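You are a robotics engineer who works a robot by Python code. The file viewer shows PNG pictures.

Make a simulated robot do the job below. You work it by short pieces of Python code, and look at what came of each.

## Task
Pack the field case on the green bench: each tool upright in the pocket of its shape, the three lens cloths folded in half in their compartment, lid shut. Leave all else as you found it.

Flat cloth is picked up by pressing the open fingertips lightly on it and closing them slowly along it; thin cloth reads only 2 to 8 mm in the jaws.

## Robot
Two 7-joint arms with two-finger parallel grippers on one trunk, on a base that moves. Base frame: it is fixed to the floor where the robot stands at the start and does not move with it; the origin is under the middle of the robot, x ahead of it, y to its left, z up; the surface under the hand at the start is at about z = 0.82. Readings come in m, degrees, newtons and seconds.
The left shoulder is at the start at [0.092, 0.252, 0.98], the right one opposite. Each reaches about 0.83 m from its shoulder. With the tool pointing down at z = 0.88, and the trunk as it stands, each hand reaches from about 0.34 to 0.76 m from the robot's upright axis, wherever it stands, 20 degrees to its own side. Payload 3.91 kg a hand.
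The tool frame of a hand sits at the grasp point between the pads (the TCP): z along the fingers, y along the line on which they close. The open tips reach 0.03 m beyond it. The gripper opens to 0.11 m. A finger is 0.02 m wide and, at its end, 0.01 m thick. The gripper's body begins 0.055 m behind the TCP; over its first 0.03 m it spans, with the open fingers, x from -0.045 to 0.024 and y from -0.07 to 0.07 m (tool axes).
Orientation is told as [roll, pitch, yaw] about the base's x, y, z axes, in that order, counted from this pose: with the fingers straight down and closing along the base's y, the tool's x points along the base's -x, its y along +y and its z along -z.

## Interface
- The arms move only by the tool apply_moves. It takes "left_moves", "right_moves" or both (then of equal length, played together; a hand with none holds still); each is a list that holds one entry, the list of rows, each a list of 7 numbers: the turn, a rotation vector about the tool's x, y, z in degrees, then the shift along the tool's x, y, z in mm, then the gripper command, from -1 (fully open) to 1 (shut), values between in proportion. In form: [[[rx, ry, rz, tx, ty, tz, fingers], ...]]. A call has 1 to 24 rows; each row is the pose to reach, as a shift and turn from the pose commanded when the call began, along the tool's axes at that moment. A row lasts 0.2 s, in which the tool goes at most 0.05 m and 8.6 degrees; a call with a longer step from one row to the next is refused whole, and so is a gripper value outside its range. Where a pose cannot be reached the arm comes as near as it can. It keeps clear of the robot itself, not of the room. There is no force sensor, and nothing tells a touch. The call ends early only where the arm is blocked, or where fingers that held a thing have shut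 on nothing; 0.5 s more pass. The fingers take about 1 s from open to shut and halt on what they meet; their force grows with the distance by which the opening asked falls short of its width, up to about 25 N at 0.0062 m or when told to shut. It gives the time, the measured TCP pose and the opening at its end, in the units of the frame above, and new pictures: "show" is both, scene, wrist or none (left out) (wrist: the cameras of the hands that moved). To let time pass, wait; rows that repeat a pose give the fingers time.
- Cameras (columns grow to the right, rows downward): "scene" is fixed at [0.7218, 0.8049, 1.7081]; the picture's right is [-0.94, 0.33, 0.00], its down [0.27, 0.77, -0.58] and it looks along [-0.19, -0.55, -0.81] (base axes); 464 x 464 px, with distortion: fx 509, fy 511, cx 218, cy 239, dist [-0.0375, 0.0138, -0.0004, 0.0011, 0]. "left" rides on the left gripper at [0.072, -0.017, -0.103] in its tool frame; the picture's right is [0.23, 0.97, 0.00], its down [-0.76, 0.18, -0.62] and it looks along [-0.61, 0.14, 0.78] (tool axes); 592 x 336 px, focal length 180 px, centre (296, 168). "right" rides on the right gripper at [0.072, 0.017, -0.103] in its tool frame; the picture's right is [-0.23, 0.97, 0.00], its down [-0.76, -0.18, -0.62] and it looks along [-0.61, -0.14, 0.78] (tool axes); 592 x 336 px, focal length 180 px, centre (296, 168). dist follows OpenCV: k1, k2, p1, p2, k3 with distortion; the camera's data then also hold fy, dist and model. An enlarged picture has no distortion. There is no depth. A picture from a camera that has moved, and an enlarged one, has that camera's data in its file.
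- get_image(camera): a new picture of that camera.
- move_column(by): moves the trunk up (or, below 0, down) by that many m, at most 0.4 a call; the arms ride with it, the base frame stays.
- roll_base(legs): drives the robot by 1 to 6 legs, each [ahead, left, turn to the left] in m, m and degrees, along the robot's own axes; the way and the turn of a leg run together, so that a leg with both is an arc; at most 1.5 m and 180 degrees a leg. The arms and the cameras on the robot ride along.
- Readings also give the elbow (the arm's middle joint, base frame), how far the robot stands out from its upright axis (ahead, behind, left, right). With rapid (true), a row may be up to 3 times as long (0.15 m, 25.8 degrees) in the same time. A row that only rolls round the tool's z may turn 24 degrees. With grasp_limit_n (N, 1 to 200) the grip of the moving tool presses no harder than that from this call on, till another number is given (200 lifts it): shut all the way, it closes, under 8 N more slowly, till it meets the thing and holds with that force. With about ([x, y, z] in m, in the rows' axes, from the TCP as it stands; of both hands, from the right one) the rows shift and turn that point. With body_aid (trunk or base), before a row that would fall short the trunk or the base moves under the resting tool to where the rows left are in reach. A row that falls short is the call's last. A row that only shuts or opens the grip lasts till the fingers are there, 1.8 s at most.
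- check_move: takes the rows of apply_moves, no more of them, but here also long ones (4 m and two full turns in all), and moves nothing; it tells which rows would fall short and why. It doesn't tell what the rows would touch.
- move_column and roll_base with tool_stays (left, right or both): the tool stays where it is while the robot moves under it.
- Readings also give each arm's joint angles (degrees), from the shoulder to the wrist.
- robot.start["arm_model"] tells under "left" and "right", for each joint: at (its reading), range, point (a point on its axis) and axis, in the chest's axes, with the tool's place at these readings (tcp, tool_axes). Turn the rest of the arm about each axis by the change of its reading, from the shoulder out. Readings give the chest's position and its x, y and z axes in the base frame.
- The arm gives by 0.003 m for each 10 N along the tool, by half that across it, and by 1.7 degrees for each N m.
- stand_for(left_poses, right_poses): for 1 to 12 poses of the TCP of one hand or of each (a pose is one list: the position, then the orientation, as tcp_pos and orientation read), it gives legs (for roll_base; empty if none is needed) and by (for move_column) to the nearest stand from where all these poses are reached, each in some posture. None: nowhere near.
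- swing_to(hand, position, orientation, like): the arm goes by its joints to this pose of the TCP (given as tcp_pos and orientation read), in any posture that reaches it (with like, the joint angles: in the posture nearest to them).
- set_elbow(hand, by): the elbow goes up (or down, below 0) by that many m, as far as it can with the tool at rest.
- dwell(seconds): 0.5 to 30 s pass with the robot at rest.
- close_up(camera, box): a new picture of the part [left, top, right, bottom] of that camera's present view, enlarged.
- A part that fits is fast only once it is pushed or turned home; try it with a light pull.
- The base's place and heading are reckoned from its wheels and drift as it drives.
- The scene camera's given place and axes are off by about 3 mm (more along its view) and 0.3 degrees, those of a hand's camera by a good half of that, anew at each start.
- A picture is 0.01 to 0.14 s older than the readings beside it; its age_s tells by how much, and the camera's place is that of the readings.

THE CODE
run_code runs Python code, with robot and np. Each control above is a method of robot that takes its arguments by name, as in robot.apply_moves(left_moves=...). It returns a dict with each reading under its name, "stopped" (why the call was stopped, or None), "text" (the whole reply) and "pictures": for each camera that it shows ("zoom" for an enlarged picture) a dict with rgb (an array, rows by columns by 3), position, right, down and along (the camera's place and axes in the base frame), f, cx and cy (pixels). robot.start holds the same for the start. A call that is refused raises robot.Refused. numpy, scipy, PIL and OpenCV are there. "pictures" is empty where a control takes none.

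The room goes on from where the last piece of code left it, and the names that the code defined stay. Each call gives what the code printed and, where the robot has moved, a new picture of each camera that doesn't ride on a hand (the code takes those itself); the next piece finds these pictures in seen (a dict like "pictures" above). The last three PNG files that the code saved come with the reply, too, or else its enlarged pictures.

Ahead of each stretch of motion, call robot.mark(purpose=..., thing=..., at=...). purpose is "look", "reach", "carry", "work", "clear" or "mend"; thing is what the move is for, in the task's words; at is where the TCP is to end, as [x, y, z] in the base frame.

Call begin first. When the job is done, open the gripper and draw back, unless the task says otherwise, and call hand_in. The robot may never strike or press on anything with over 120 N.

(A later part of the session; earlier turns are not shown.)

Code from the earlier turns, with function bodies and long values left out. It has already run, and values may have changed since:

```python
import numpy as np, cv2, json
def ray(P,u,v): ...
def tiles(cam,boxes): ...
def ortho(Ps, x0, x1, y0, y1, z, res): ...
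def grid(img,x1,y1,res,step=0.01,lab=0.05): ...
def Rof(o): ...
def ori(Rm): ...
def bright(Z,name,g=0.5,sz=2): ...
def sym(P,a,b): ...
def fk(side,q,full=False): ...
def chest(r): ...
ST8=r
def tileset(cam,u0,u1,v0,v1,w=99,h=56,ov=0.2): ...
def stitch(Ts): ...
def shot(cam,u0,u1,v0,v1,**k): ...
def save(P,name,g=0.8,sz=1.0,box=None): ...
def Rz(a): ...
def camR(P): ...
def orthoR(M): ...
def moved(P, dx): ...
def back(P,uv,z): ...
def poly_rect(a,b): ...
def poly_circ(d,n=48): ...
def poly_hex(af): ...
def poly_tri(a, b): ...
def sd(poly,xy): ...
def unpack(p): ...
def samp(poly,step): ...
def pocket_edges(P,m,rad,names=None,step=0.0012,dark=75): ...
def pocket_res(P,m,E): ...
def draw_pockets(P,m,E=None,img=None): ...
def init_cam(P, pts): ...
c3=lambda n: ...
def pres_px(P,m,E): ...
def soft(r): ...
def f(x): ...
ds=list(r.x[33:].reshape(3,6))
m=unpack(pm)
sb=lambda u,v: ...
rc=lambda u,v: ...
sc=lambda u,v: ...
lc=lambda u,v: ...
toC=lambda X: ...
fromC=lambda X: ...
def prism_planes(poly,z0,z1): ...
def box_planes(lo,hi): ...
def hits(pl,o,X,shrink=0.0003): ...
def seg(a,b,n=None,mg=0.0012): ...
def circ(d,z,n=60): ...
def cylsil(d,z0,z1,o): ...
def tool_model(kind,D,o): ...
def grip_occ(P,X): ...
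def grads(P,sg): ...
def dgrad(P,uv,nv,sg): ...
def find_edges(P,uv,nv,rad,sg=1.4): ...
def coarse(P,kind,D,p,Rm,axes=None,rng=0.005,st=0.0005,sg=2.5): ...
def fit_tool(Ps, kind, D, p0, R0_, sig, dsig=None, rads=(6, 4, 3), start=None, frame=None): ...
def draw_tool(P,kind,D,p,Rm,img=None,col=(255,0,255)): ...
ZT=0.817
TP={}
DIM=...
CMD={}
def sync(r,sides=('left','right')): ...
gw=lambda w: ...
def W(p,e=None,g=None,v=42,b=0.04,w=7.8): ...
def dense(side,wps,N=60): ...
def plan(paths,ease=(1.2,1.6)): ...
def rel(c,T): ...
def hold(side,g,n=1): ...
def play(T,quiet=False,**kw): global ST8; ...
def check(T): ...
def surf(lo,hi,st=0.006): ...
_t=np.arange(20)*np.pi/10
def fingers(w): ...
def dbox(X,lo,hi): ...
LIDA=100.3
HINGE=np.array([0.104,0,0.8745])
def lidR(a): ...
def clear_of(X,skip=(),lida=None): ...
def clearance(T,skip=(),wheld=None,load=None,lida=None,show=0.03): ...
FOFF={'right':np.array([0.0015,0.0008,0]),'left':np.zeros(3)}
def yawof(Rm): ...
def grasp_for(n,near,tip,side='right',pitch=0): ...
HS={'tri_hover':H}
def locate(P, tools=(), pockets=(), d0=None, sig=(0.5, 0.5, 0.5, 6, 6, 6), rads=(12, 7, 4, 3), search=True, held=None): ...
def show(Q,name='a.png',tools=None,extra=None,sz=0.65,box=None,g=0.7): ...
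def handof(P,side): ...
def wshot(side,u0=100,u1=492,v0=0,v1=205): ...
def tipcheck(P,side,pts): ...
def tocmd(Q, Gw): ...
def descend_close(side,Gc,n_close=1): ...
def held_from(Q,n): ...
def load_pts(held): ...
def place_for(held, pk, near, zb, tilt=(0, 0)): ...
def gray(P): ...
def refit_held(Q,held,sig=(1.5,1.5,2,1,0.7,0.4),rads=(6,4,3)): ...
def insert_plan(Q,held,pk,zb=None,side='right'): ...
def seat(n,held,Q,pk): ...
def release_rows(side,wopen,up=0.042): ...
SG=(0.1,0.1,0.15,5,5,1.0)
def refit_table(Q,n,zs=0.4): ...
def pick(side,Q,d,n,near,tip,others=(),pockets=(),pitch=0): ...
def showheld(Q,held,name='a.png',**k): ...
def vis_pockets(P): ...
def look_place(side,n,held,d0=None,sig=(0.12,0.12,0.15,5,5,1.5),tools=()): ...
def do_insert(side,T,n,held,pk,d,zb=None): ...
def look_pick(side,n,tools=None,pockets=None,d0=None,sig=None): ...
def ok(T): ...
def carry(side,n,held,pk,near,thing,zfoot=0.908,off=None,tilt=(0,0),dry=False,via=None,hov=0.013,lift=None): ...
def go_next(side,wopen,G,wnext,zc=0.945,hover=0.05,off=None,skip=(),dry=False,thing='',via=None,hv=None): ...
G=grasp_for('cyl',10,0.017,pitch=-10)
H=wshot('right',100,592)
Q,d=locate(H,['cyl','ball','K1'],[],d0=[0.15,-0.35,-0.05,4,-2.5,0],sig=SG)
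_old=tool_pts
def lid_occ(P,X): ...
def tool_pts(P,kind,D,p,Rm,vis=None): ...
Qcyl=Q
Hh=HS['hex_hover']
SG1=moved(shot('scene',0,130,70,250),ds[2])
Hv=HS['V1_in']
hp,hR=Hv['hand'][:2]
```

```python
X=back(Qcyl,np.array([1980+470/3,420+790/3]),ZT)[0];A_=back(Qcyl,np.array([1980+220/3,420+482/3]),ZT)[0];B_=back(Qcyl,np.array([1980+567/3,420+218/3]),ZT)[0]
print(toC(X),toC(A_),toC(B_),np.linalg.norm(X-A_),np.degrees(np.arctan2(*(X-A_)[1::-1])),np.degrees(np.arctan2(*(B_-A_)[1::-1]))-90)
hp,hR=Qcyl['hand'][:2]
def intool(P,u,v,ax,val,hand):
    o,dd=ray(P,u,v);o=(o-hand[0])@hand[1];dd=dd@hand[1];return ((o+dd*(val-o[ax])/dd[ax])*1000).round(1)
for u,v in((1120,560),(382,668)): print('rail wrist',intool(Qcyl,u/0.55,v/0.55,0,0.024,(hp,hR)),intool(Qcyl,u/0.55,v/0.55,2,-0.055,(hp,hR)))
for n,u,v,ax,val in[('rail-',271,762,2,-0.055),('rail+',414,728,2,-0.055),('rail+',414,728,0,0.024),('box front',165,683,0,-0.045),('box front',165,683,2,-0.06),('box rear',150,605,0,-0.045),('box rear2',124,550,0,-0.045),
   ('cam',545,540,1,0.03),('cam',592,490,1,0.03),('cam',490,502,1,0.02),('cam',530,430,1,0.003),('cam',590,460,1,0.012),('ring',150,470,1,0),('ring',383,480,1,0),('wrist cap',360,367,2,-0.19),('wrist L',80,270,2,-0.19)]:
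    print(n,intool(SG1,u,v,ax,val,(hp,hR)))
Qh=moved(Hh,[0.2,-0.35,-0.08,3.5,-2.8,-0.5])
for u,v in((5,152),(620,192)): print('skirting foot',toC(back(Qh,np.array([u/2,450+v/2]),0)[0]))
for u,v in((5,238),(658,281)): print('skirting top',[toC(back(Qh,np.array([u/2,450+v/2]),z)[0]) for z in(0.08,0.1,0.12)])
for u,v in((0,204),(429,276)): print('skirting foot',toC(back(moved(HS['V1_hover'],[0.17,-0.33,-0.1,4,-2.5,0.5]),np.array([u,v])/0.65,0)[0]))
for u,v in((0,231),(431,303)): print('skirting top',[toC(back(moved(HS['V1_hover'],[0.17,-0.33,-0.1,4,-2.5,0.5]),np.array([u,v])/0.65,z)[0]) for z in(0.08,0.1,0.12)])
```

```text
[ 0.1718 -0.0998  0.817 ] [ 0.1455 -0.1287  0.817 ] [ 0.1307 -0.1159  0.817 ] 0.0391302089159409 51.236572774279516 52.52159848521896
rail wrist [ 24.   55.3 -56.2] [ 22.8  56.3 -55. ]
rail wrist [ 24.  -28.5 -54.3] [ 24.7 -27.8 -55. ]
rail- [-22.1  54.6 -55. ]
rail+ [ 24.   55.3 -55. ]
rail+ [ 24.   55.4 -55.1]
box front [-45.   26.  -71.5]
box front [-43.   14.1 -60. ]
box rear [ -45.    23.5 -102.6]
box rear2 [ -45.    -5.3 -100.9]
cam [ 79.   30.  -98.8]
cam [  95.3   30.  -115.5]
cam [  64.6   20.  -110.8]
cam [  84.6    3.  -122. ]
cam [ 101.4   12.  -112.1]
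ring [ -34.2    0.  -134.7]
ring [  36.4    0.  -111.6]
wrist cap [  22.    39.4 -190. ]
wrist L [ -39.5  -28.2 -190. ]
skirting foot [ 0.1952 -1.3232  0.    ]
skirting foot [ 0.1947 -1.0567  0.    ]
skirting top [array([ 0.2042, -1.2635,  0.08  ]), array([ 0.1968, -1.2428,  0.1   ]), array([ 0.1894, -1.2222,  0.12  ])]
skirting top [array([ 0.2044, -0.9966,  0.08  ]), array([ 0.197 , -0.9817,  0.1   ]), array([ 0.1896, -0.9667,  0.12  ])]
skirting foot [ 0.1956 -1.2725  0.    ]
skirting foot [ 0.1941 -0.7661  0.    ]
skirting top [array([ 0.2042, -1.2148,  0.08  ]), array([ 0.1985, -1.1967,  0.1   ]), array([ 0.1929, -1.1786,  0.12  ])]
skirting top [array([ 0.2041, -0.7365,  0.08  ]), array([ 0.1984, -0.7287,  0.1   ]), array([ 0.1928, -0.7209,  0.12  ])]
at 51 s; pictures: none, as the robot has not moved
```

```python
hd=np.radians(51.8);TP['K2']=('rect',np.array(DIM['rect']),(A_+B_)/2+0.02005*np.array([np.cos(hd),np.sin(hd),0]),Rz(51.8-90));print(toC(TP['K2'][2]))
BODY=np.vstack([surf([-0.024,-0.056,-0.105],[0.024,0.056,-0.055],0.007),surf([-0.046,-0.027,-0.105],[-0.02,0.027,-0.068],0.008),surf([0.062,-0.033,-0.13],[0.102,0.033,-0.094],0.01),surf([0.03,-0.02,-0.128],[0.065,0.02,-0.108],0.012)]+[np.c_[r_*np.cos(_t),r_*np.sin(_t),np.full(20,z)] for z,r_ in[(-0.11,0.038),(-0.125,0.038),(-0.14,0.045),(-0.16,0.052),(-0.175,0.056),(-0.19,0.058),(-0.21,0.056),(-0.23,0.045)]])
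def fingers(w): return np.vstack([surf([-0.01,w/2,0.0],[0.01,w/2+0.01,0.03],0.005)*[1,s_,1] for s_ in(1,-1)]+[surf([-0.01,w/2,-0.055],[0.01,w/2+0.0145,0.001],0.005)*[1,s_,1] for s_ in(1,-1)])
_co=clear_of
def clear_of(X,skip=(),lida=None):
    o=_co(X,skip,lida);o['wall']+=0.007;return o
Q2,HELD=pick('right',Qcyl,d,'cyl',10,0.017,pitch=-10);showheld(Q2,HELD,'c.png',tools=[],box=(700,300,1700,1200),sz=0.7)
c=CMD['right']
T=carry('right','cyl',HELD,'cyl',5,'steel cylinder',off=np.array([0.003,0.0002,-0.0005]),tilt=(0,-10),dry=True,lift=[W(c[:3]+[0,0,0.025],v=25,b=0.012),W([c[0]-0.015,c[1]+0.005,0.955],b=0.04)],via=[W([0.745,0.16,0.955],[0,-10,8],b=0.06)])
```

```text
[ 0.1514 -0.1073  0.817 ]
grasp [  0.822    0.0648   0.8646   0.     -10.      10.    ] cmd [  0.818    0.0656   0.8639   0.     -10.      10.1865]
t=52.5 right rows=5 pos=[0.8178, 0.0659, 0.8636] ori=[-0.1, -9.9, 10.4] w=0.0274 err=[-0.2  0.3 -0.3 -0.1  0.1  0.2] q=[114.4, 51.3, -83.3, 80.4, -98.9, 81.6, -153.9]
held refit [-0.03 -0.83  0.   -0.78 -0.26  0.18] sd [0.15 0.13 0.01 0.13 0.1  0.19] 70 0.34 tilt [-0.8 -0.2]
held [0.0036 0.0005 0.0478]
hover [  0.743    0.3581   0.9218   0.     -10.       5.    ]
right 12 rows; clearance mm {'bench': np.float64(-0.5), 'insert': np.float64(13.7), 'case': np.float64(19.3)}
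every row is in reach
at 53 s; pictures: scene, c.png
```

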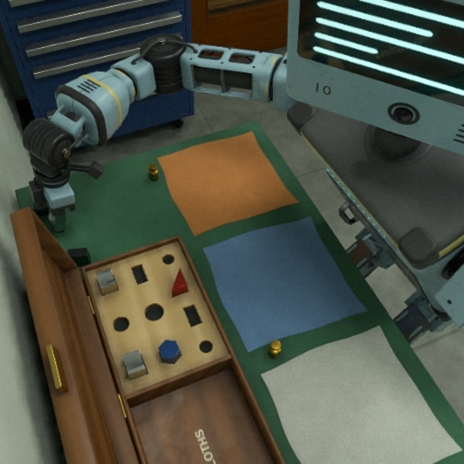

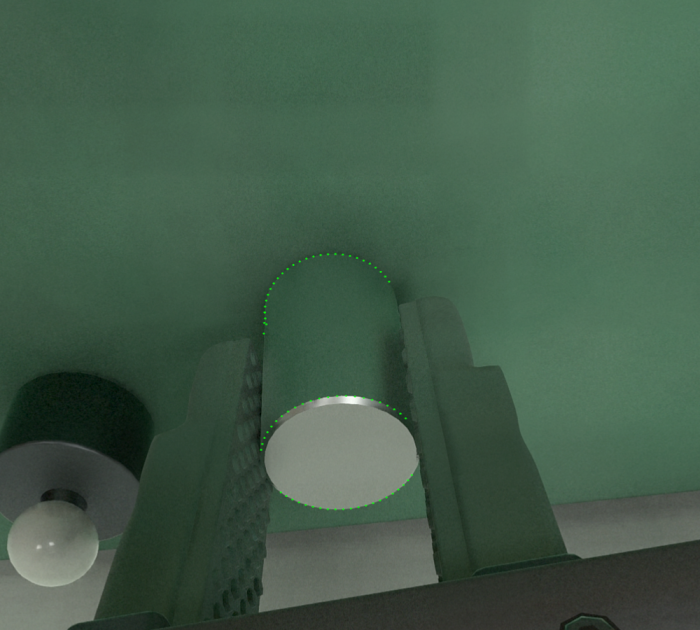

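```python
carry('right','cyl',HELD,'cyl',5,'steel cylinder',off=np.array([0.003,0.0002,-0.0005]),tilt=(0,-10),lift=[W(c[:3]+[0,0,0.025],v=25,b=0.012),W([c[0]-0.015,c[1]+0.005,0.955],b=0.04)],via=[W([0.745,0.16,0.955],[0,-10,8],b=0.06)])
Q,d,HELD=look_place('right','cyl',HELD)
T=insert_plan(Q,HELD,'cyl');clearance(T,wheld=0.028)
```

```text
hover [  0.743    0.3581   0.9218   0.     -10.       5.    ]
right 12 rows; clearance mm {'bench': np.float64(-0.5), 'insert': np.float64(13.7), 'case': np.float64(19.3)}
every row is in reach
t=55.5 right rows=12 pos=[0.7421, 0.3587, 0.9206] ori=[0.1, -10.0, 5.1] w=0.0274 err=[-0.9  0.6 -1.2  0.1  0.   0.1] q=[121.9, 19.8, -84.9, 85.8, -99.3, 91.4, -112.3]
cam corr [ 0.19 -0.33 -0.11  2.41 -0.14 -0.16] sd [0.08 0.1  0.04 0.29 0.25 0.22] tcp world-told mm [ 2.9 -0.   0.3] {} {'cyl': (17, 0.32), 'big': (37, 0.22), 'rectR': (81, 0.05)}
held refit [-0.02  0.08  0.    0.07  0.01  0.  ] sd [0.16 0.13 0.01 0.1  0.07 0.18] 68 0.17 tilt [-0.9 -0.4]
foot now [0.7491 0.3602 0.873 ] shift mm [  1.64  -0.91 -23.18] dyaw 0 tilt [-0.9 -0.4]
right 6 rows; clearance mm {'insert': np.float64(6.7), 'case': np.float64(21.0)}
at 55 s; pictures: scene, a.png
```

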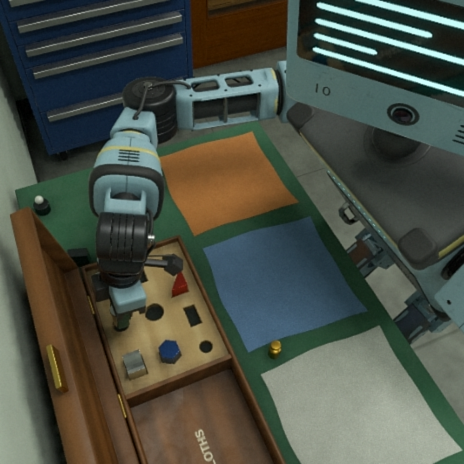

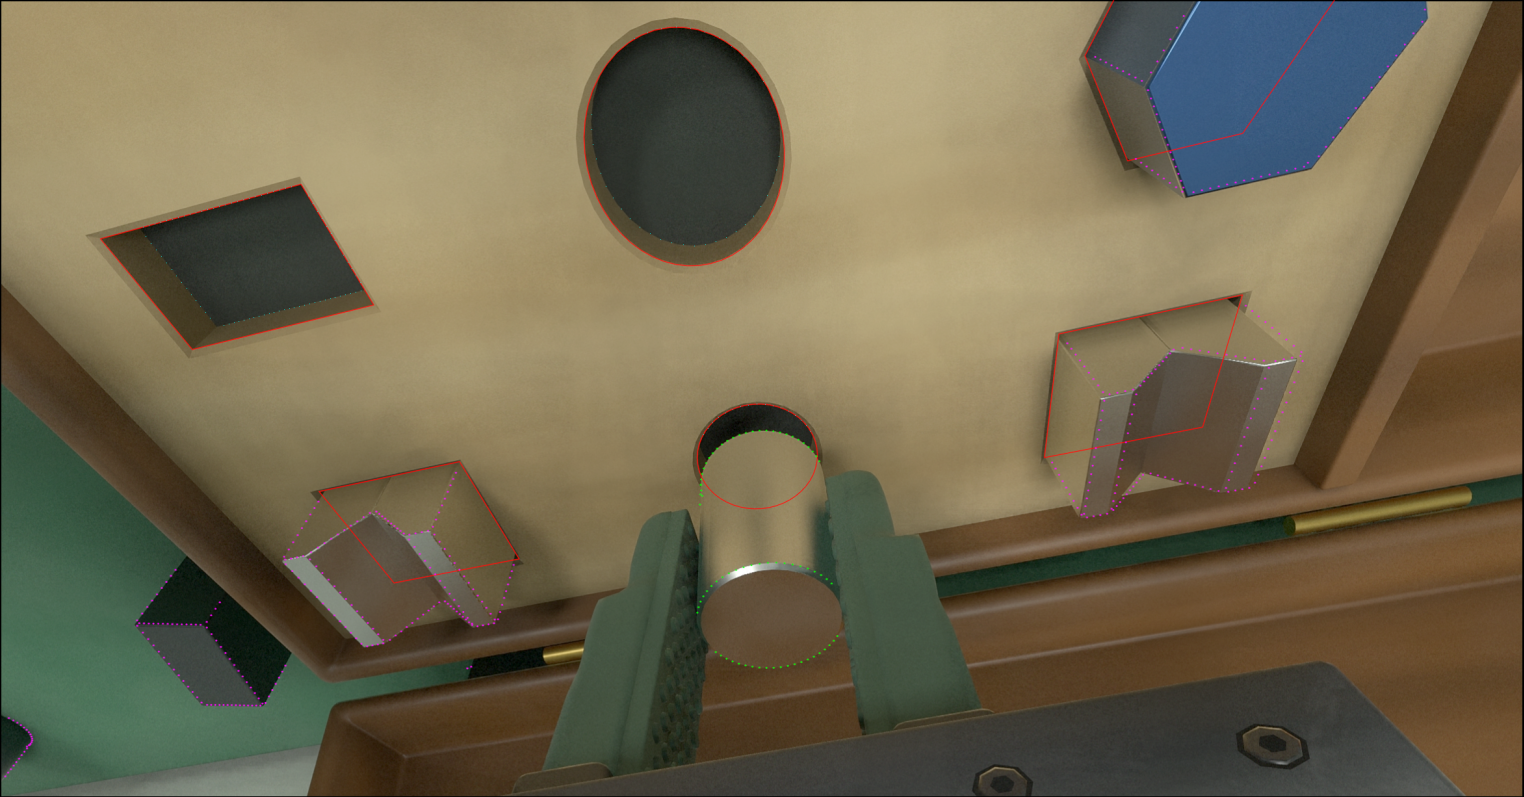

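```python
do_insert('right',T,'cyl',HELD,'cyl',d)
OFFP=np.array([0.0045,-0.0015,0.0005])
G=grasp_for('ball',-8,0.0125,pitch=-8);print(G)
go_next('right',0.038,G,0.051,thing='ball stand',via=[W([0.745,0.15,0.958],[0,-9,-2],b=0.07)],hover=0.052)
Q,d=look_pick('right','ball',d0=[0.2,-0.32,-0.09,4.6,-2,0])
```

```text
t=56.9 right rows=6 pos=[0.7443, 0.3574, 0.8977] ori=[0.1, -10.0, 5.1] w=0.0274 err=[-0.4  0.2 -0.9  0.1  0.   0.1] q=[119.9, 20.0, -86.0, 85.6, -101.0, 89.4, -112.4]
cam corr [ 0.23 -0.32 -0.13  2.48 -0.19 -0.19] sd [0.07 0.09 0.04 0.2  0.17 0.18] tcp world-told mm [ 3.  -0.   0.3] {} {'big': (38, 0.23), 'rectR': (79, 0.06)}
held refit [-0.14 -0.05  0.   -0.04  0.09  0.01] sd [0.35 0.36 0.01 0.57 0.27 0.53] 41 0.41 tilt [-0.9 -0.5]
foot minus pocket floor centre mm [ 0.9  -0.46  1.11]
[ 0.8513  0.0043  0.8603  0.     -8.     -8.    ]
right 14 rows; clearance mm {'cyl': np.float64(3.2), 'insert': np.float64(6.7), 'case': np.float64(20.8), 'wall': np.float64(24.4)}
every row is in reach
t=60.4 right rows=14 pos=[0.8463, 0.0055, 0.9118] ori=[0.0, -8.3, -7.8] w=0.0514 err=[-0.5 -0.3  0.  -0.  -0.3  0.2] q=[118.9, 49.5, -81.4, 66.5, -98.5, 88.5, -148.3]
cam corr [ 0.2  -0.33 -0.09  4.84 -2.08 -0.46] sd [0.09 0.1  0.15 0.39 0.37 0.45] tcp world-told mm [ 5.3 -1.9 -0.1] {'ball': (150, 0.54)} {}
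ball refit [ 0.    0.   -0.   -0.05  0.01  0.09] 149 0.53
at 60 s; pictures: scene, b.png, a.png
```

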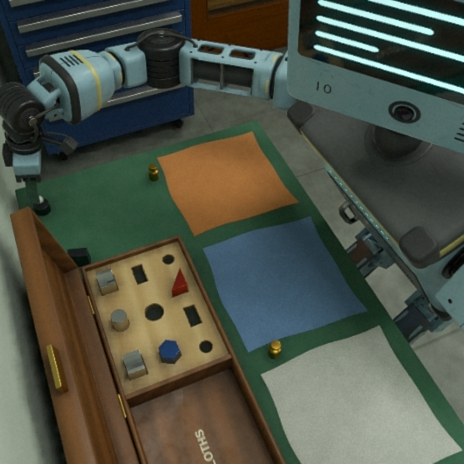

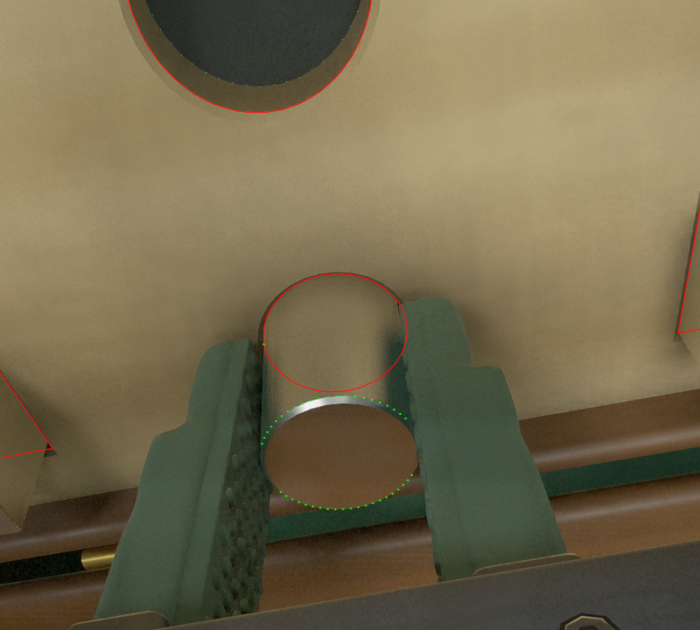

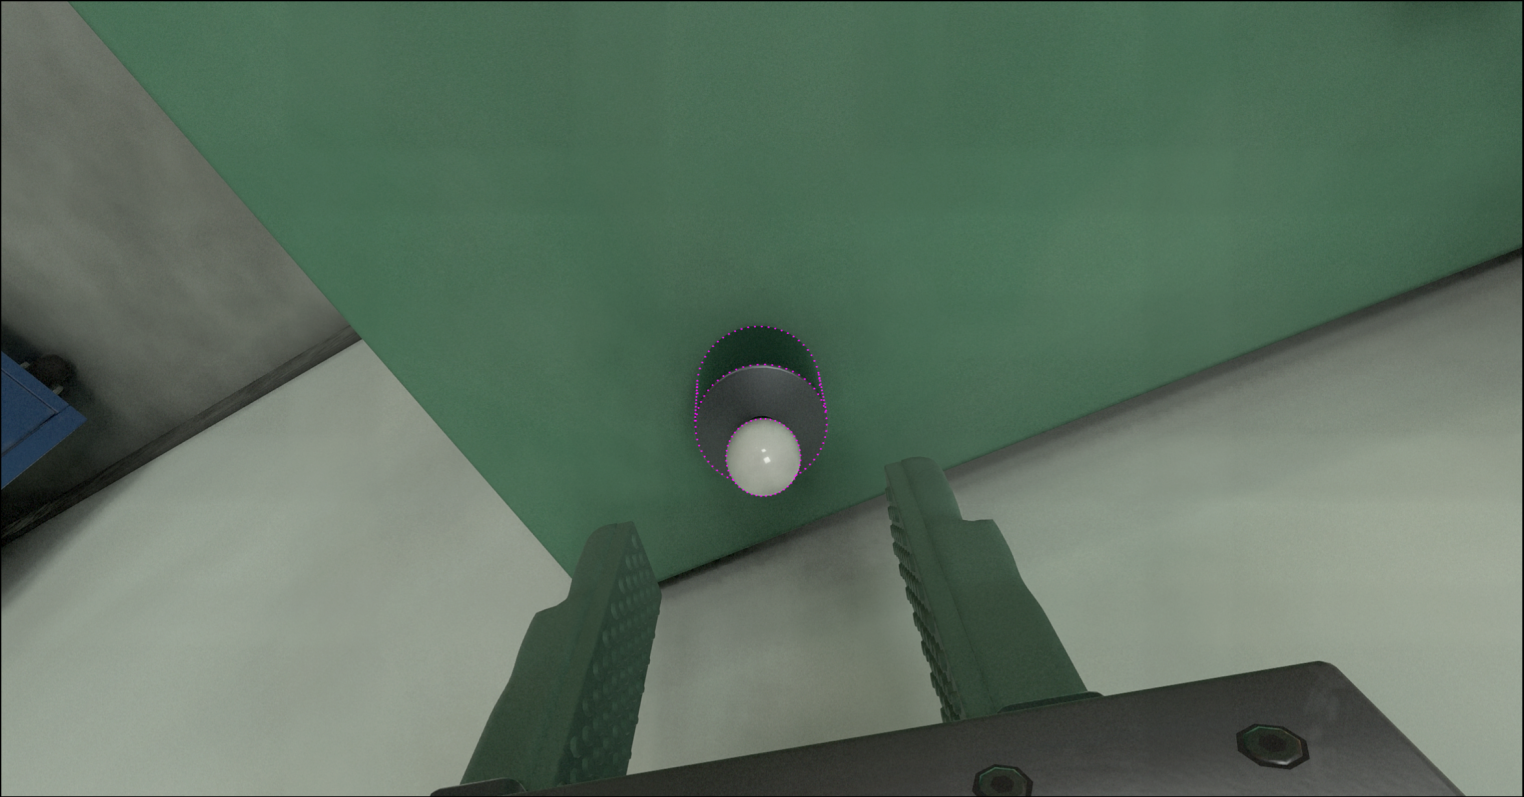

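```python
Q2,HELD=pick('right',Q,d,'ball',-8,0.012,pitch=-8);showheld(Q2,HELD,'c.png',tools=[],box=(700,300,1700,1200),sz=0.7)
assert 0.031<ST8['right_grip_width']<0.035
c=CMD['right']
carry('right','ball',HELD,'big',3,'ball stand',off=np.array([0.0026,0.0004,-0.0005]),tilt=(0,-8),lift=[W(c[:3]+[0,0,0.025],v=25,b=0.012),W([c[0]-0.02,c[1]+0.02,0.95],b=0.05)],via=[W([0.70,0.19,0.952],[0,-8,0],b=0.09)])
Q,d,HELD=look_place('right','ball',HELD)
T=insert_plan(Q,HELD,'big',zb=m['zf']+0.0015);clearance(T,wheld=0.034)
```

```text
grasp [ 0.8512  0.0043  0.8599  0.     -8.     -8.    ] cmd [ 0.8468  0.0064  0.8602  0.     -8.     -8.087 ]
t=62.2 right rows=5 pos=[0.846, 0.0064, 0.8602] ori=[0.0, -8.3, -7.8] w=0.033 err=[-0.8  0.   0.  -0.  -0.3  0.3] q=[113.9, 49.4, -82.1, 66.5, -99.7, 83.1, -147.8]
held refit [ 0.12  0.39 -0.    0.34  0.07 -0.27] sd [0.17 0.2  0.01 0.1  0.09 0.21] 102 0.57 tilt [0.4 0.1]
held [0.0032 0.0005 0.0431]
hover [ 0.6819  0.3544  0.9173  0.     -8.      3.    ]
right 14 rows; clearance mm {'bench': np.float64(0.2), 'tri': np.float64(11.5), 'insert': np.float64(13.6)}
every row is in reach
t=65.4 right rows=14 pos=[0.6814, 0.3552, 0.9171] ori=[-0.2, -8.1, 3.3] w=0.033 err=[-0.5  0.8 -0.2 -0.2 -0.1  0.3] q=[121.0, 22.7, -84.4, 98.8, -97.6, 94.2, -100.5]
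cam corr [ 0.23 -0.24 -0.11  2.51 -0.57 -0.32] sd [0.06 0.06 0.03 0.17 0.23 0.11] tcp world-told mm [ 2.9 -0.4 -0. ] {} {'big': (17, 0.18), 'rectR': (74, 0.17), 'smL': (13, 0.2), 'rectF': (65, 0.09), 'smR': (35, 0.41)}
held refit [ 0.   -0.37 -0.    0.1   0.12 -0.32] sd [0.14 0.2  0.01 0.09 0.08 0.19] 111 0.48 tilt [0.3 0.3]
foot now [0.6864 0.3556 0.8738] shift mm [  0.88  -0.2  -23.54] dyaw 0 tilt [0.3 0.3]
right 6 rows; clearance mm {'insert': np.float64(2.0), 'tri': np.float64(21.4)}
at 65 s; pictures: scene, c.png, a.png
```

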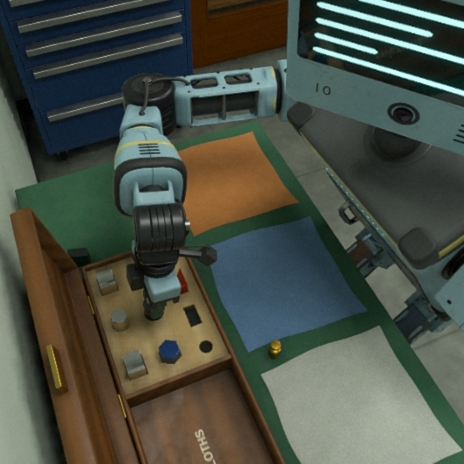

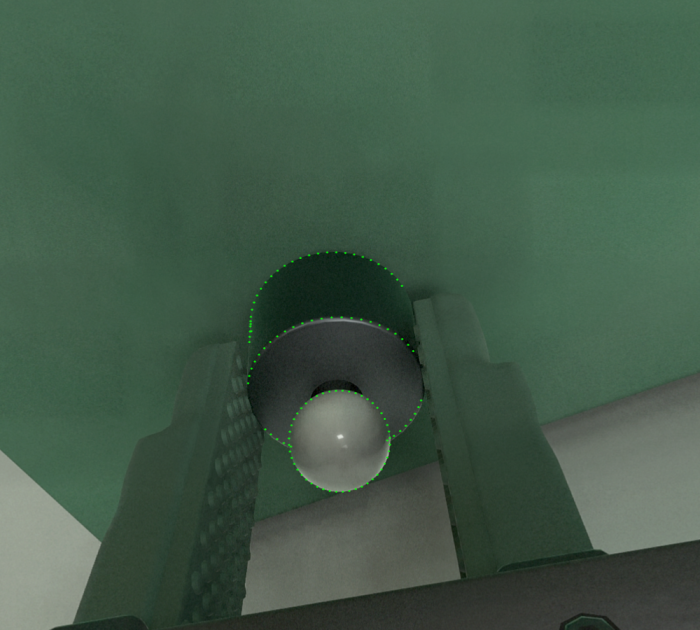

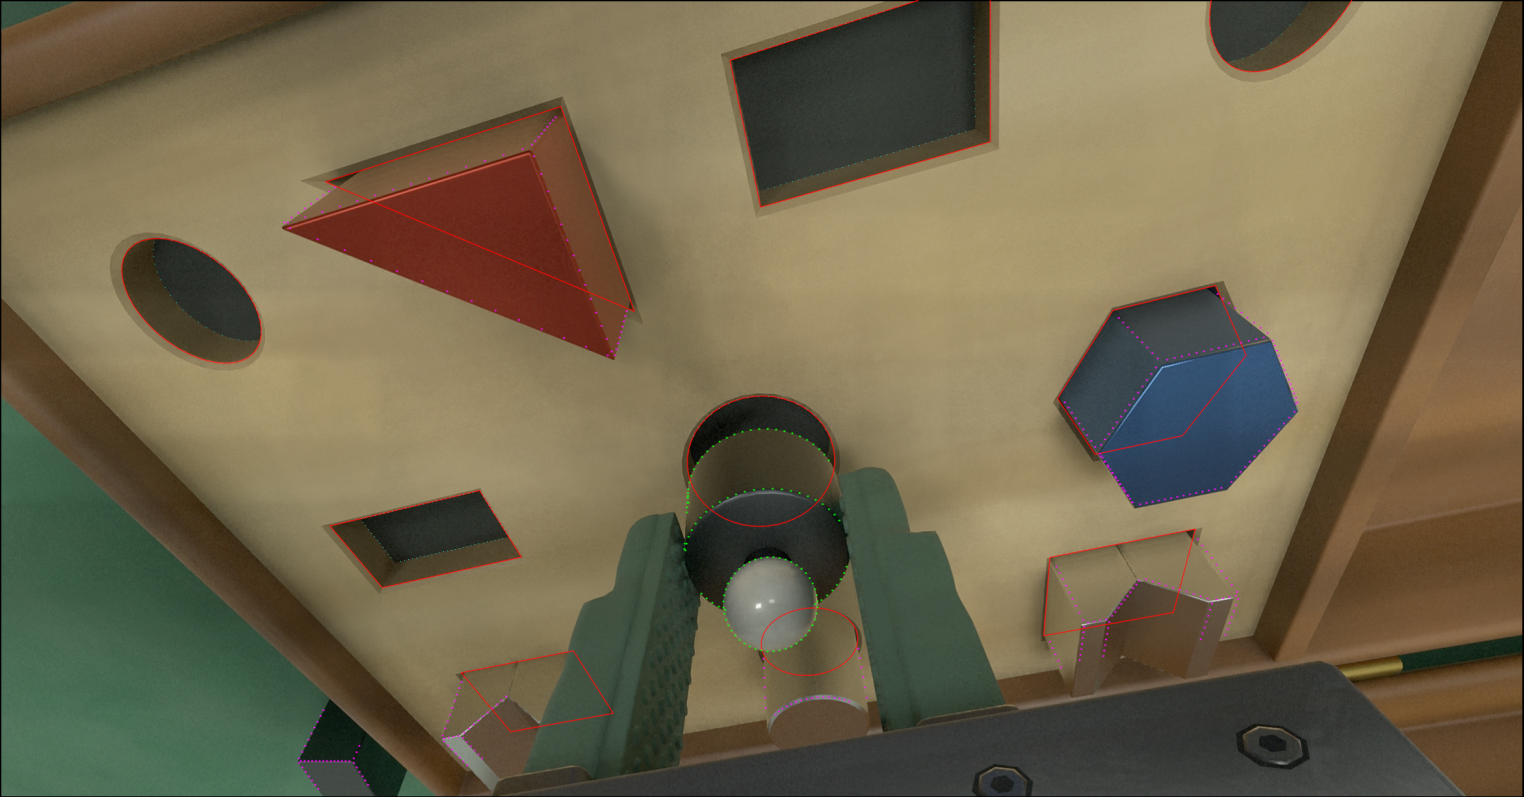

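```python
do_insert('right',T,'ball',HELD,'big',d,zb=m['zf']+0.0015)
def pose_clear(q,w,skip=(),lim=0.03):
    B=np.vstack([BODY,fingers(w)]);return {k:round(float(v)*1000,1) for k,v in sorted(clear_of(B@Rof(q[3:6]).T+q[:3],skip).items(),key=lambda kv:kv[1]) if v<lim}
for near,pt,w in((-13,0,0.034),(-13,-10,0.034),(-13,-18,0.034),(-103,0,0.055),(-103,15,0.055)):
    G=grasp_for('K1',near,0.017,pitch=pt);print(G,pose_clear(G,w,['K1']),pose_clear(G+[0,0,0.05,0,0,0],w,['K1']),pose_clear(G+[0,0,0.09,0,0,0],w,['K1']))
```

```text
t=66.9 right rows=6 pos=[0.6824, 0.3542, 0.8931] ori=[-0.2, -8.0, 3.3] w=0.033 err=[-0.4 -0.  -0.6 -0.2 -0.   0.3] q=[118.9, 22.9, -85.8, 98.9, -99.8, 92.3, -100.5]
cam corr [ 0.23 -0.23 -0.11  2.54 -0.5  -0.31] sd [0.05 0.05 0.02 0.11 0.18 0.08] tcp world-told mm [ 2.9 -0.3 -0. ] {} {'rectR': (69, 0.21), 'smL': (14, 0.21), 'rectF': (66, 0.07), 'smR': (32, 0.35)}
held refit [ 0.15 -0.71 -0.   -0.37 -0.08 -0.06] sd [0.27 0.33 0.01 0.28 0.16 0.28] 79 0.42 tilt [-0.4  0.4]
foot minus pocket floor centre mm [ 0.45 -0.62  1.14]
[  0.8001   0.1715   0.8639   0.       0.     -12.7553] {'lid': -3.8, 'case': 15.5, 'bench': 16.9, 'insert': 17.6} {'lid': -3.0, 'case': 22.6} {'lid': -0.8}
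[  0.795    0.1726   0.8653   0.     -10.     -12.7553] {'lid': -4.0, 'case': 13.6, 'insert': 16.2, 'bench': 17.0} {'lid': -2.8, 'case': 22.7} {'lid': 3.7}
[  0.791    0.1735   0.8658   0.     -18.     -12.7553] {'lid': -0.4, 'case': 12.2, 'insert': 15.1, 'bench': 17.2, 'V1': 26.0} {'lid': 8.5, 'case': 22.8} {'lid': 15.7}
[   0.7983    0.1717    0.8639    0.        0.     -102.7553] {'lid': -4.0, 'bench': 16.9, 'case': 26.8, 'insert': 28.9} {'lid': -3.8} {'lid': -4.3}
[   0.7966    0.1641    0.8652    0.       15.     -102.7553] {'lid': -3.5, 'bench': 16.6, 'case': 28.4} {'lid': -3.4} {'lid': -4.1}
at 67 s; pictures: scene, b.png
```

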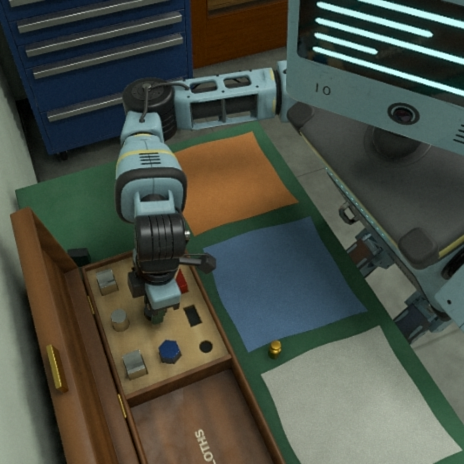

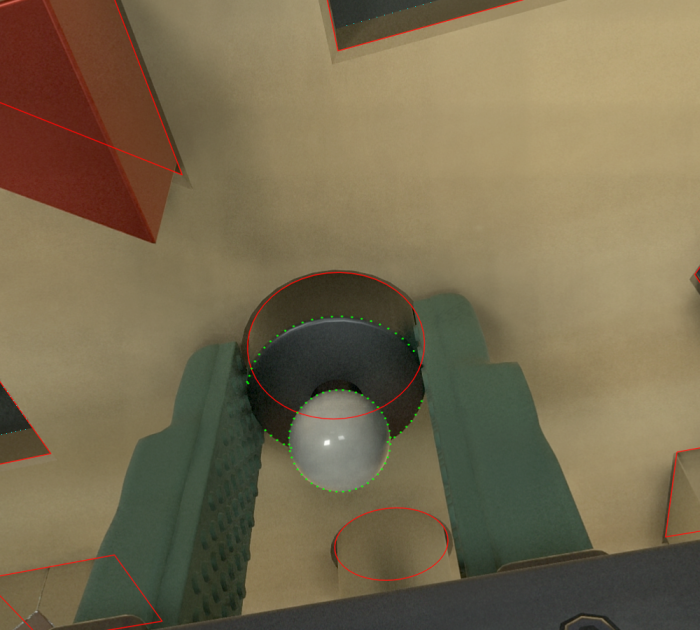

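```python
for pt in(-24,-28,-32):
    G=grasp_for('K1',-13,0.017,pitch=pt);print(G,pose_clear(G,0.034,['K1']),pose_clear(G+[0,0,0.05,0,0,0],0.034,['K1']))
G=grasp_for('K1',-13,0.017,pitch=-28)
k,D,p,Rm=TP['K1'];hK=(k,D,(p-G[:3])@Rof(G[3:]),Rof(G[3:]).T@Rm)
for pk in('rectR','rectF'):
    Pp=place_for(hK,pk,-86,m['zf']+0.001,(0,-28));print(pk,Pp,pose_clear(Pp,0.028,['K1']))
    check({'right':np.array([np.r_[CMD['right']+[0,0,0.06,0,0,0],0],np.r_[G+[0,0,0.06,0,0,0],0],np.r_[G,0],np.r_[G+[0,0,0.09,0,0,0],0],np.r_[Pp+[0,0,0.06,0,0,0],0],np.r_[Pp,0]])})
```

```text
[  0.7881   0.1742   0.8657   0.     -24.     -12.7553] {'lid': 8.4, 'case': 10.8, 'insert': 14.4, 'bench': 17.3, 'V1': 21.5} {'lid': 17.3, 'case': 23.0}
[  0.7863   0.1746   0.8655   0.     -28.     -12.7553] {'case': 10.0, 'insert': 13.8, 'lid': 14.1, 'bench': 17.3, 'V1': 18.1} {'lid': 18.1, 'case': 23.1}
[  0.7845   0.175    0.8651   0.     -32.     -12.7553] {'case': 9.1, 'insert': 13.1, 'V1': 14.4, 'lid': 16.1, 'bench': 17.4} {'lid': 18.5, 'case': 23.2}
rectR [  0.6911   0.2796   0.8984   0.     -28.     -86.5018] {'insert': 6.6, 'V1': 20.9}
every row is in reach
rectF [  0.6202   0.398    0.8984   0.     -28.     -86.5018] {'case': 5.6, 'insert': 6.6, 'hex': 24.7, 'ball': 29.8}
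every row is in reach
at 67 s; pictures: scene
```

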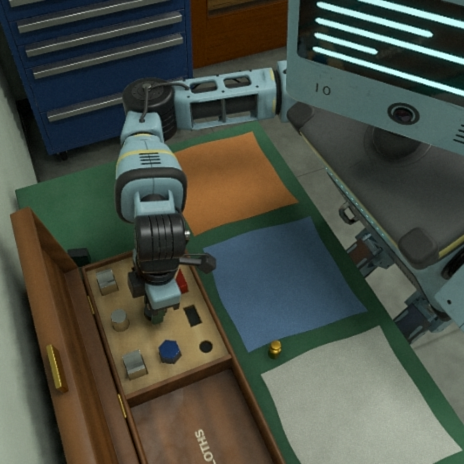

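```python
G=grasp_for('K1',-13,0.017,pitch=-25);OFFP=np.array([0.004,-0.0008,-0.0003])
go_next('right',0.043,G,0.036,thing='black block',zc=0.948,via=[W([0.72,0.215,0.955],[0,-20,-9],b=0.05)],hv=[-0.012,0.002,0.05])
Q,d=look_pick('right','K1',['K1'],d0=[0.22,-0.3,-0.09,4,-1.2,0])
```

```text
right 10 rows; clearance mm {'insert': np.float64(2.0), 'ball': np.float64(3.6), 'case': np.float64(19.2), 'lid': np.float64(21.0), 'tri': np.float64(23.5)}
every row is in reach
t=69.5 right rows=10 pos=[0.7713, 0.1772, 0.9162] ori=[-0.1, -25.0, -12.7] w=0.036 err=[-0.4  0.1  0.2 -0.1  0.   0. ] q=[121.7, 46.2, -88.0, 104.5, -113.8, 87.1, -101.4]
cam corr [ 0.21 -0.32 -0.15  3.75 -1.15 -0.56] sd [0.09 0.09 0.13 0.42 0.39 0.42] tcp world-told mm [ 4.  -1.2 -0.1] {'K1': (124, 0.61)} {}
K1 refit [ 0.    0.    0.14 -0.06  0.03  0.07] 124 0.51
at 70 s; pictures: scene, a.png
```

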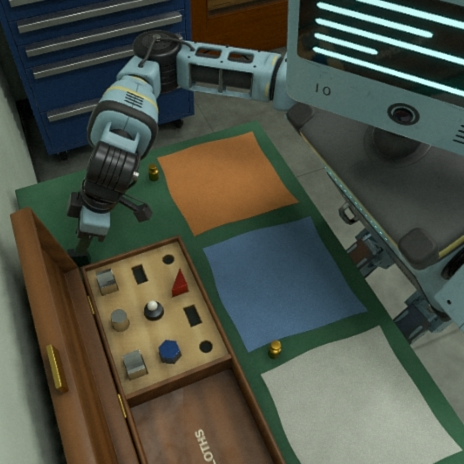

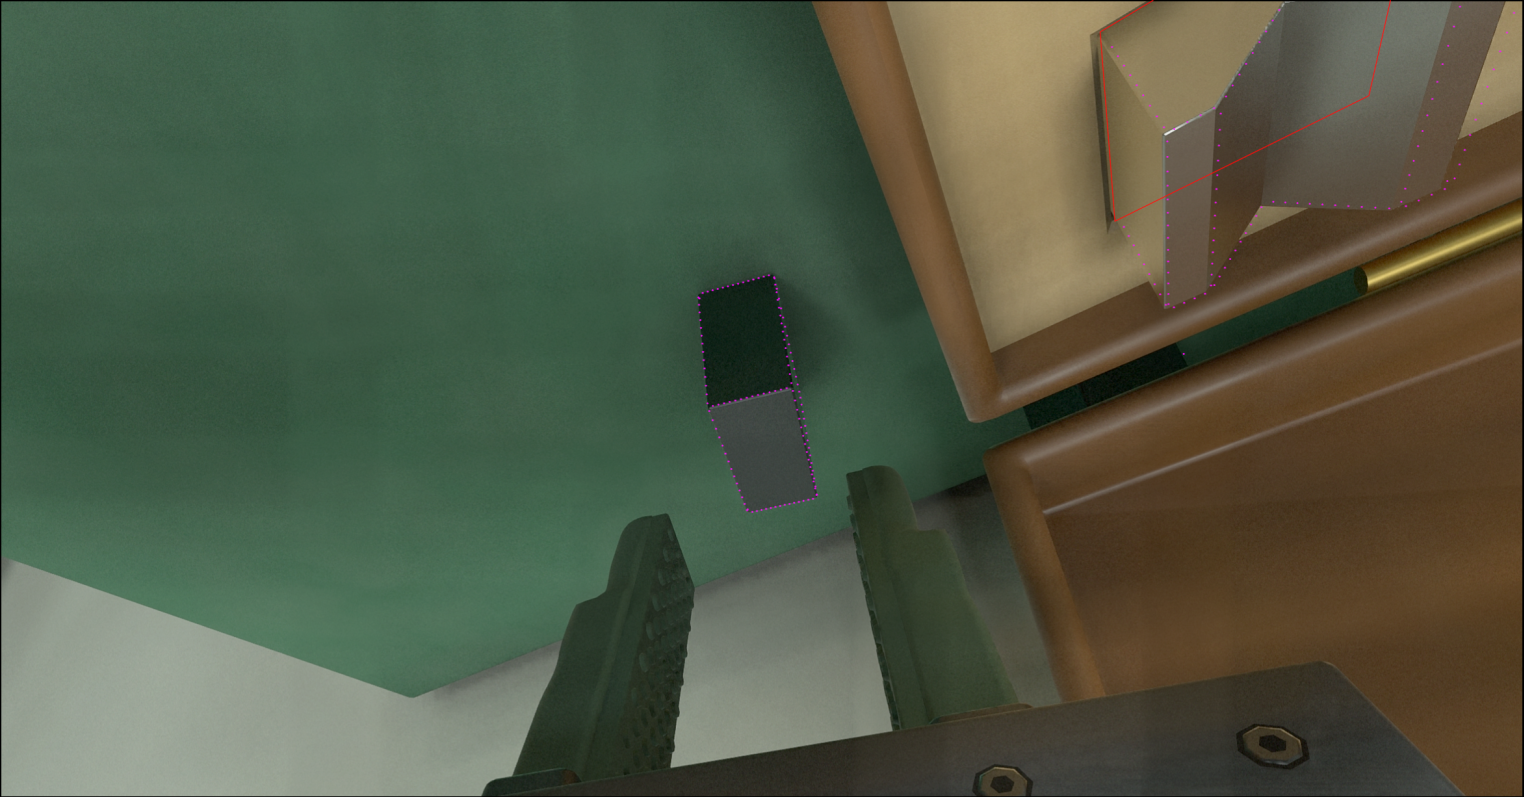

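```python
Q2,HELD=pick('right',Q,d,'K1',-13,0.017,pitch=-25);showheld(Q2,HELD,'c.png',tools=[],box=(700,300,1700,1200),sz=0.7)
assert 0.017<ST8['right_grip_width']<0.021
c=CMD['right']
kw=dict(off=np.array([0.0026,0.0006,-0.0005]),tilt=(0,-25),lift=[W(c[:3]+[-0.002,0,0.025],v=25,b=0.012),W([c[0]-0.035,c[1]+0.005,0.955],b=0.04)],via=[W([0.66,0.27,0.957],[0,-25,-55],b=0.07)])
carry('right','K1',HELD,'rectF',-86,'black block',**kw)
Q,d,HELD=look_place('right','K1',HELD)
T=insert_plan(Q,HELD,'rectF');clearance(T,wheld=0.02)
```

```text
grasp [  0.7876   0.1743   0.8658   0.     -25.     -12.6178] cmd [  0.7843   0.1752   0.8659   0.     -25.     -12.4879]
t=71.1 right rows=5 pos=[0.7841, 0.1753, 0.8664] ori=[-0.1, -25.2, -12.3] w=0.0197 err=[-0.2  0.1  0.5 -0.1 -0.2  0.1] q=[116.9, 45.3, -90.1, 101.3, -118.5, 81.8, -101.8]
held refit [ 0.04 -0.01  0.07  0.5  -0.07 -0.36] sd [0.18 0.12 0.17 0.1  0.08 0.19] 79 0.45 tilt [-0.  0.]
held [0.0108 0.0007 0.0491]
hover [  0.6178   0.3951   0.9232   0.     -25.     -86.3267]
right 15 rows; clearance mm {'bench': np.float64(-0.3), 'insert': np.float64(13.4), 'lid': np.float64(13.4), 'case': np.float64(16.3)}
every row is in reach
t=74.7 right rows=15 pos=[0.6166, 0.3959, 0.9227] ori=[0.1, -25.1, -86.3] w=0.0196 err=[-1.2  0.8 -0.5 -0.1 -0.1  0.1] q=[139.7, 0.6, -108.1, 87.4, -72.5, 98.9, -5.1]
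cam corr [ 0.07 -0.34 -0.01  0.33 -0.36 -0.95] sd [0.07 0.09 0.03 0.24 0.12 0.31] tcp world-told mm [ 0.7 -0.3 -1.1] {} {'rectR': (56, 0.6), 'smL': (28, 0.22), 'rectF': (20, 0.32)}
held refit [-0.16  0.44  0.03  0.3   0.1  -0.48] sd [0.2  0.12 0.17 0.11 0.08 0.18] 80 0.5 tilt [-0.4 -0.7]
foot now [0.6186 0.3849 0.8728] shift mm [  3.24   0.01 -22.98] dyaw -0.09 tilt [-0.4 -0.7]
right 6 rows; clearance mm {'insert': np.float64(8.1), 'case': np.float64(10.2), 'hex': np.float64(29.3)}
at 75 s; pictures: scene, c.png, a.png
```

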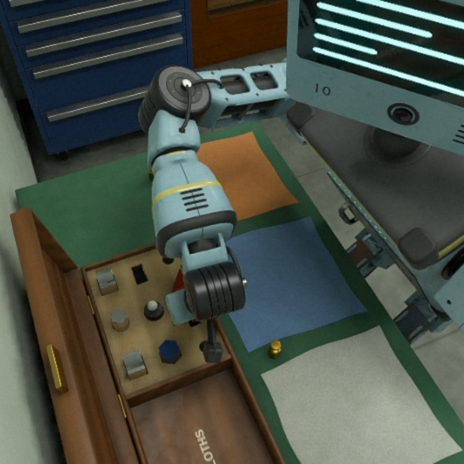

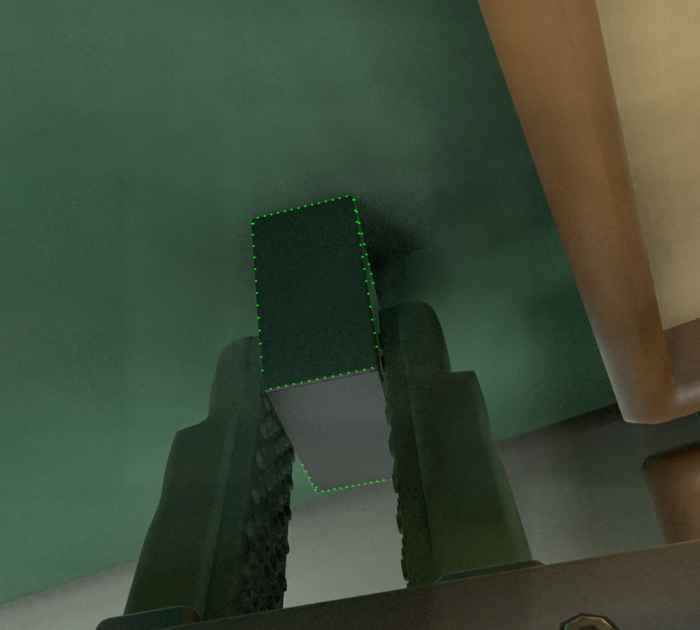

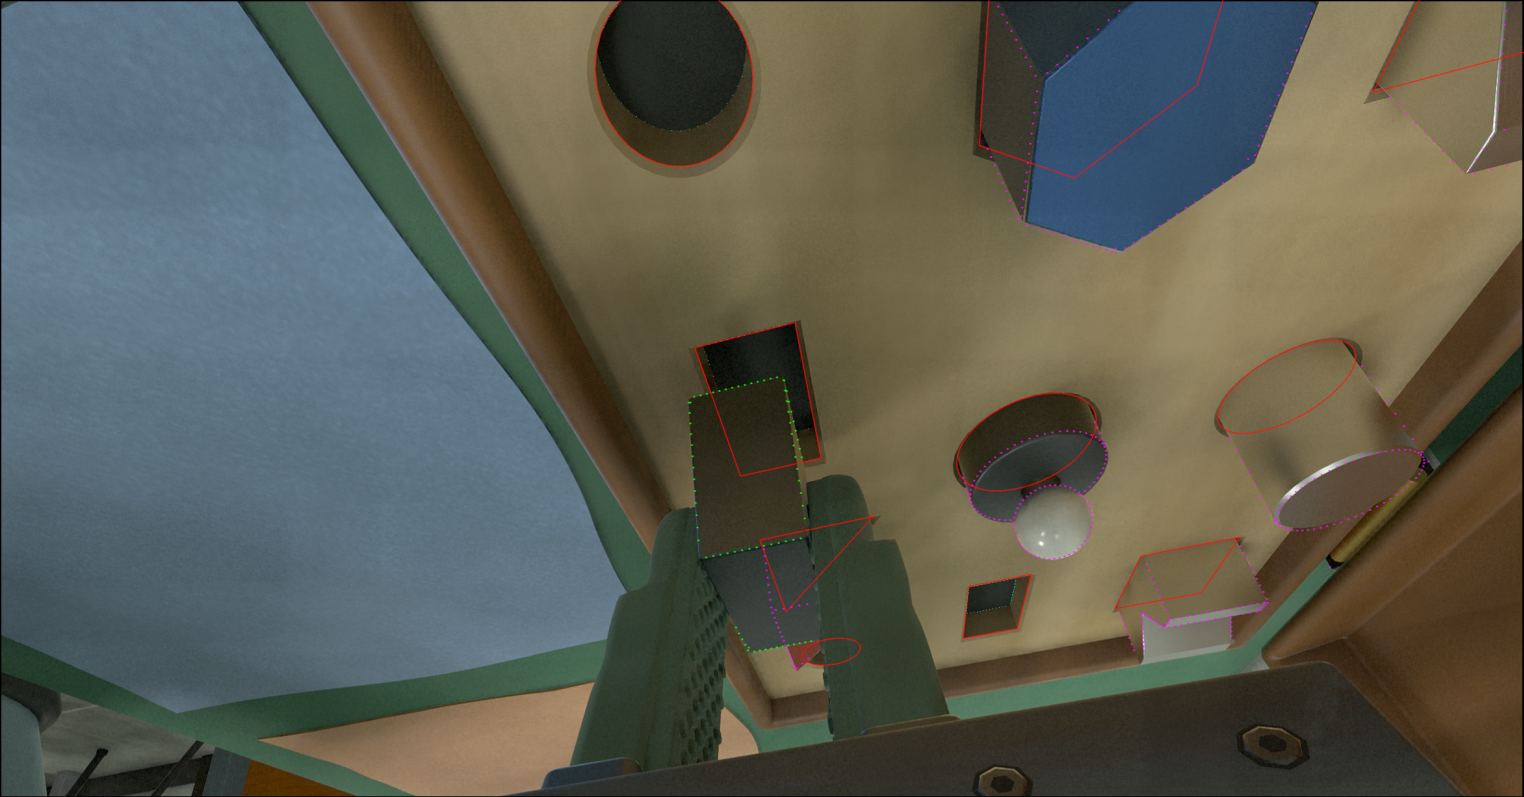

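```python
T['right'][:,0]-=0.0003
do_insert('right',T,'K1',HELD,'rectF',d)
G=grasp_for('br1',-25,0.0135);print(G);OFFP=np.array([0.004,-0.0022,-0.0008])
go_next('right',0.027,G,0.04,thing='brass weight',zc=0.95,hover=0.05)
Q,d=look_pick('right','br1',['br1'],d0=[0.15,-0.33,-0.09,3.3,-3,-0.7])
```

```text
t=76.2 right rows=6 pos=[0.6201, 0.3958, 0.8997] ori=[0.1, -25.1, -86.3] w=0.0196 err=[-0.6  0.7 -0.5 -0.1 -0.1  0.2] q=[137.4, 0.2, -109.5, 86.8, -74.5, 97.2, -5.1]
cam corr [-0.11 -0.28  0.05  0.17 -0.29 -2.05] sd [0.06 0.08 0.03 0.18 0.08 0.32] tcp world-told mm [ 0.6 -0.4 -1.9] {} {'rectR': (37, 1.55), 'smL': (38, 0.64)}
held refit [ 0.28 -0.11  0.03  0.33 -0.06 -0.81] sd [0.37 0.18 0.21 0.34 0.22 0.44] 46 0.4 tilt [-0.1 -0.4]
foot minus pocket floor centre mm [0.36 0.23 0.97]
[  0.5947  -0.0089   0.8593   0.       0.     -25.    ]
right 15 rows; clearance mm {'K1': np.float64(3.3), 'case': np.float64(6.4), 'insert': np.float64(8.1), 'br1': np.float64(23.6)}
every row is in reach
t=79.9 right rows=15 pos=[0.5903, -0.0068, 0.9106] ori=[0.0, -0.1, -24.9] w=0.0396 err=[-0.4 -0.1  0.5 -0.  -0.1  0.1] q=[141.1, 85.9, -105.3, 124.8, -86.5, 92.6, -108.9]
cam corr [ 0.13 -0.38 -0.09  3.22 -4.61 -1.86] sd [0.09 0.09 0.15 0.37 0.35 0.54] tcp world-told mm [ 3.8 -4.5 -1.6] {'br1': (199, 0.56)} {}
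br1 refit [ 0.    0.   -0.   -0.1   0.07  0.28] 200 0.56
at 80 s; pictures: scene, b.png, a.png
```

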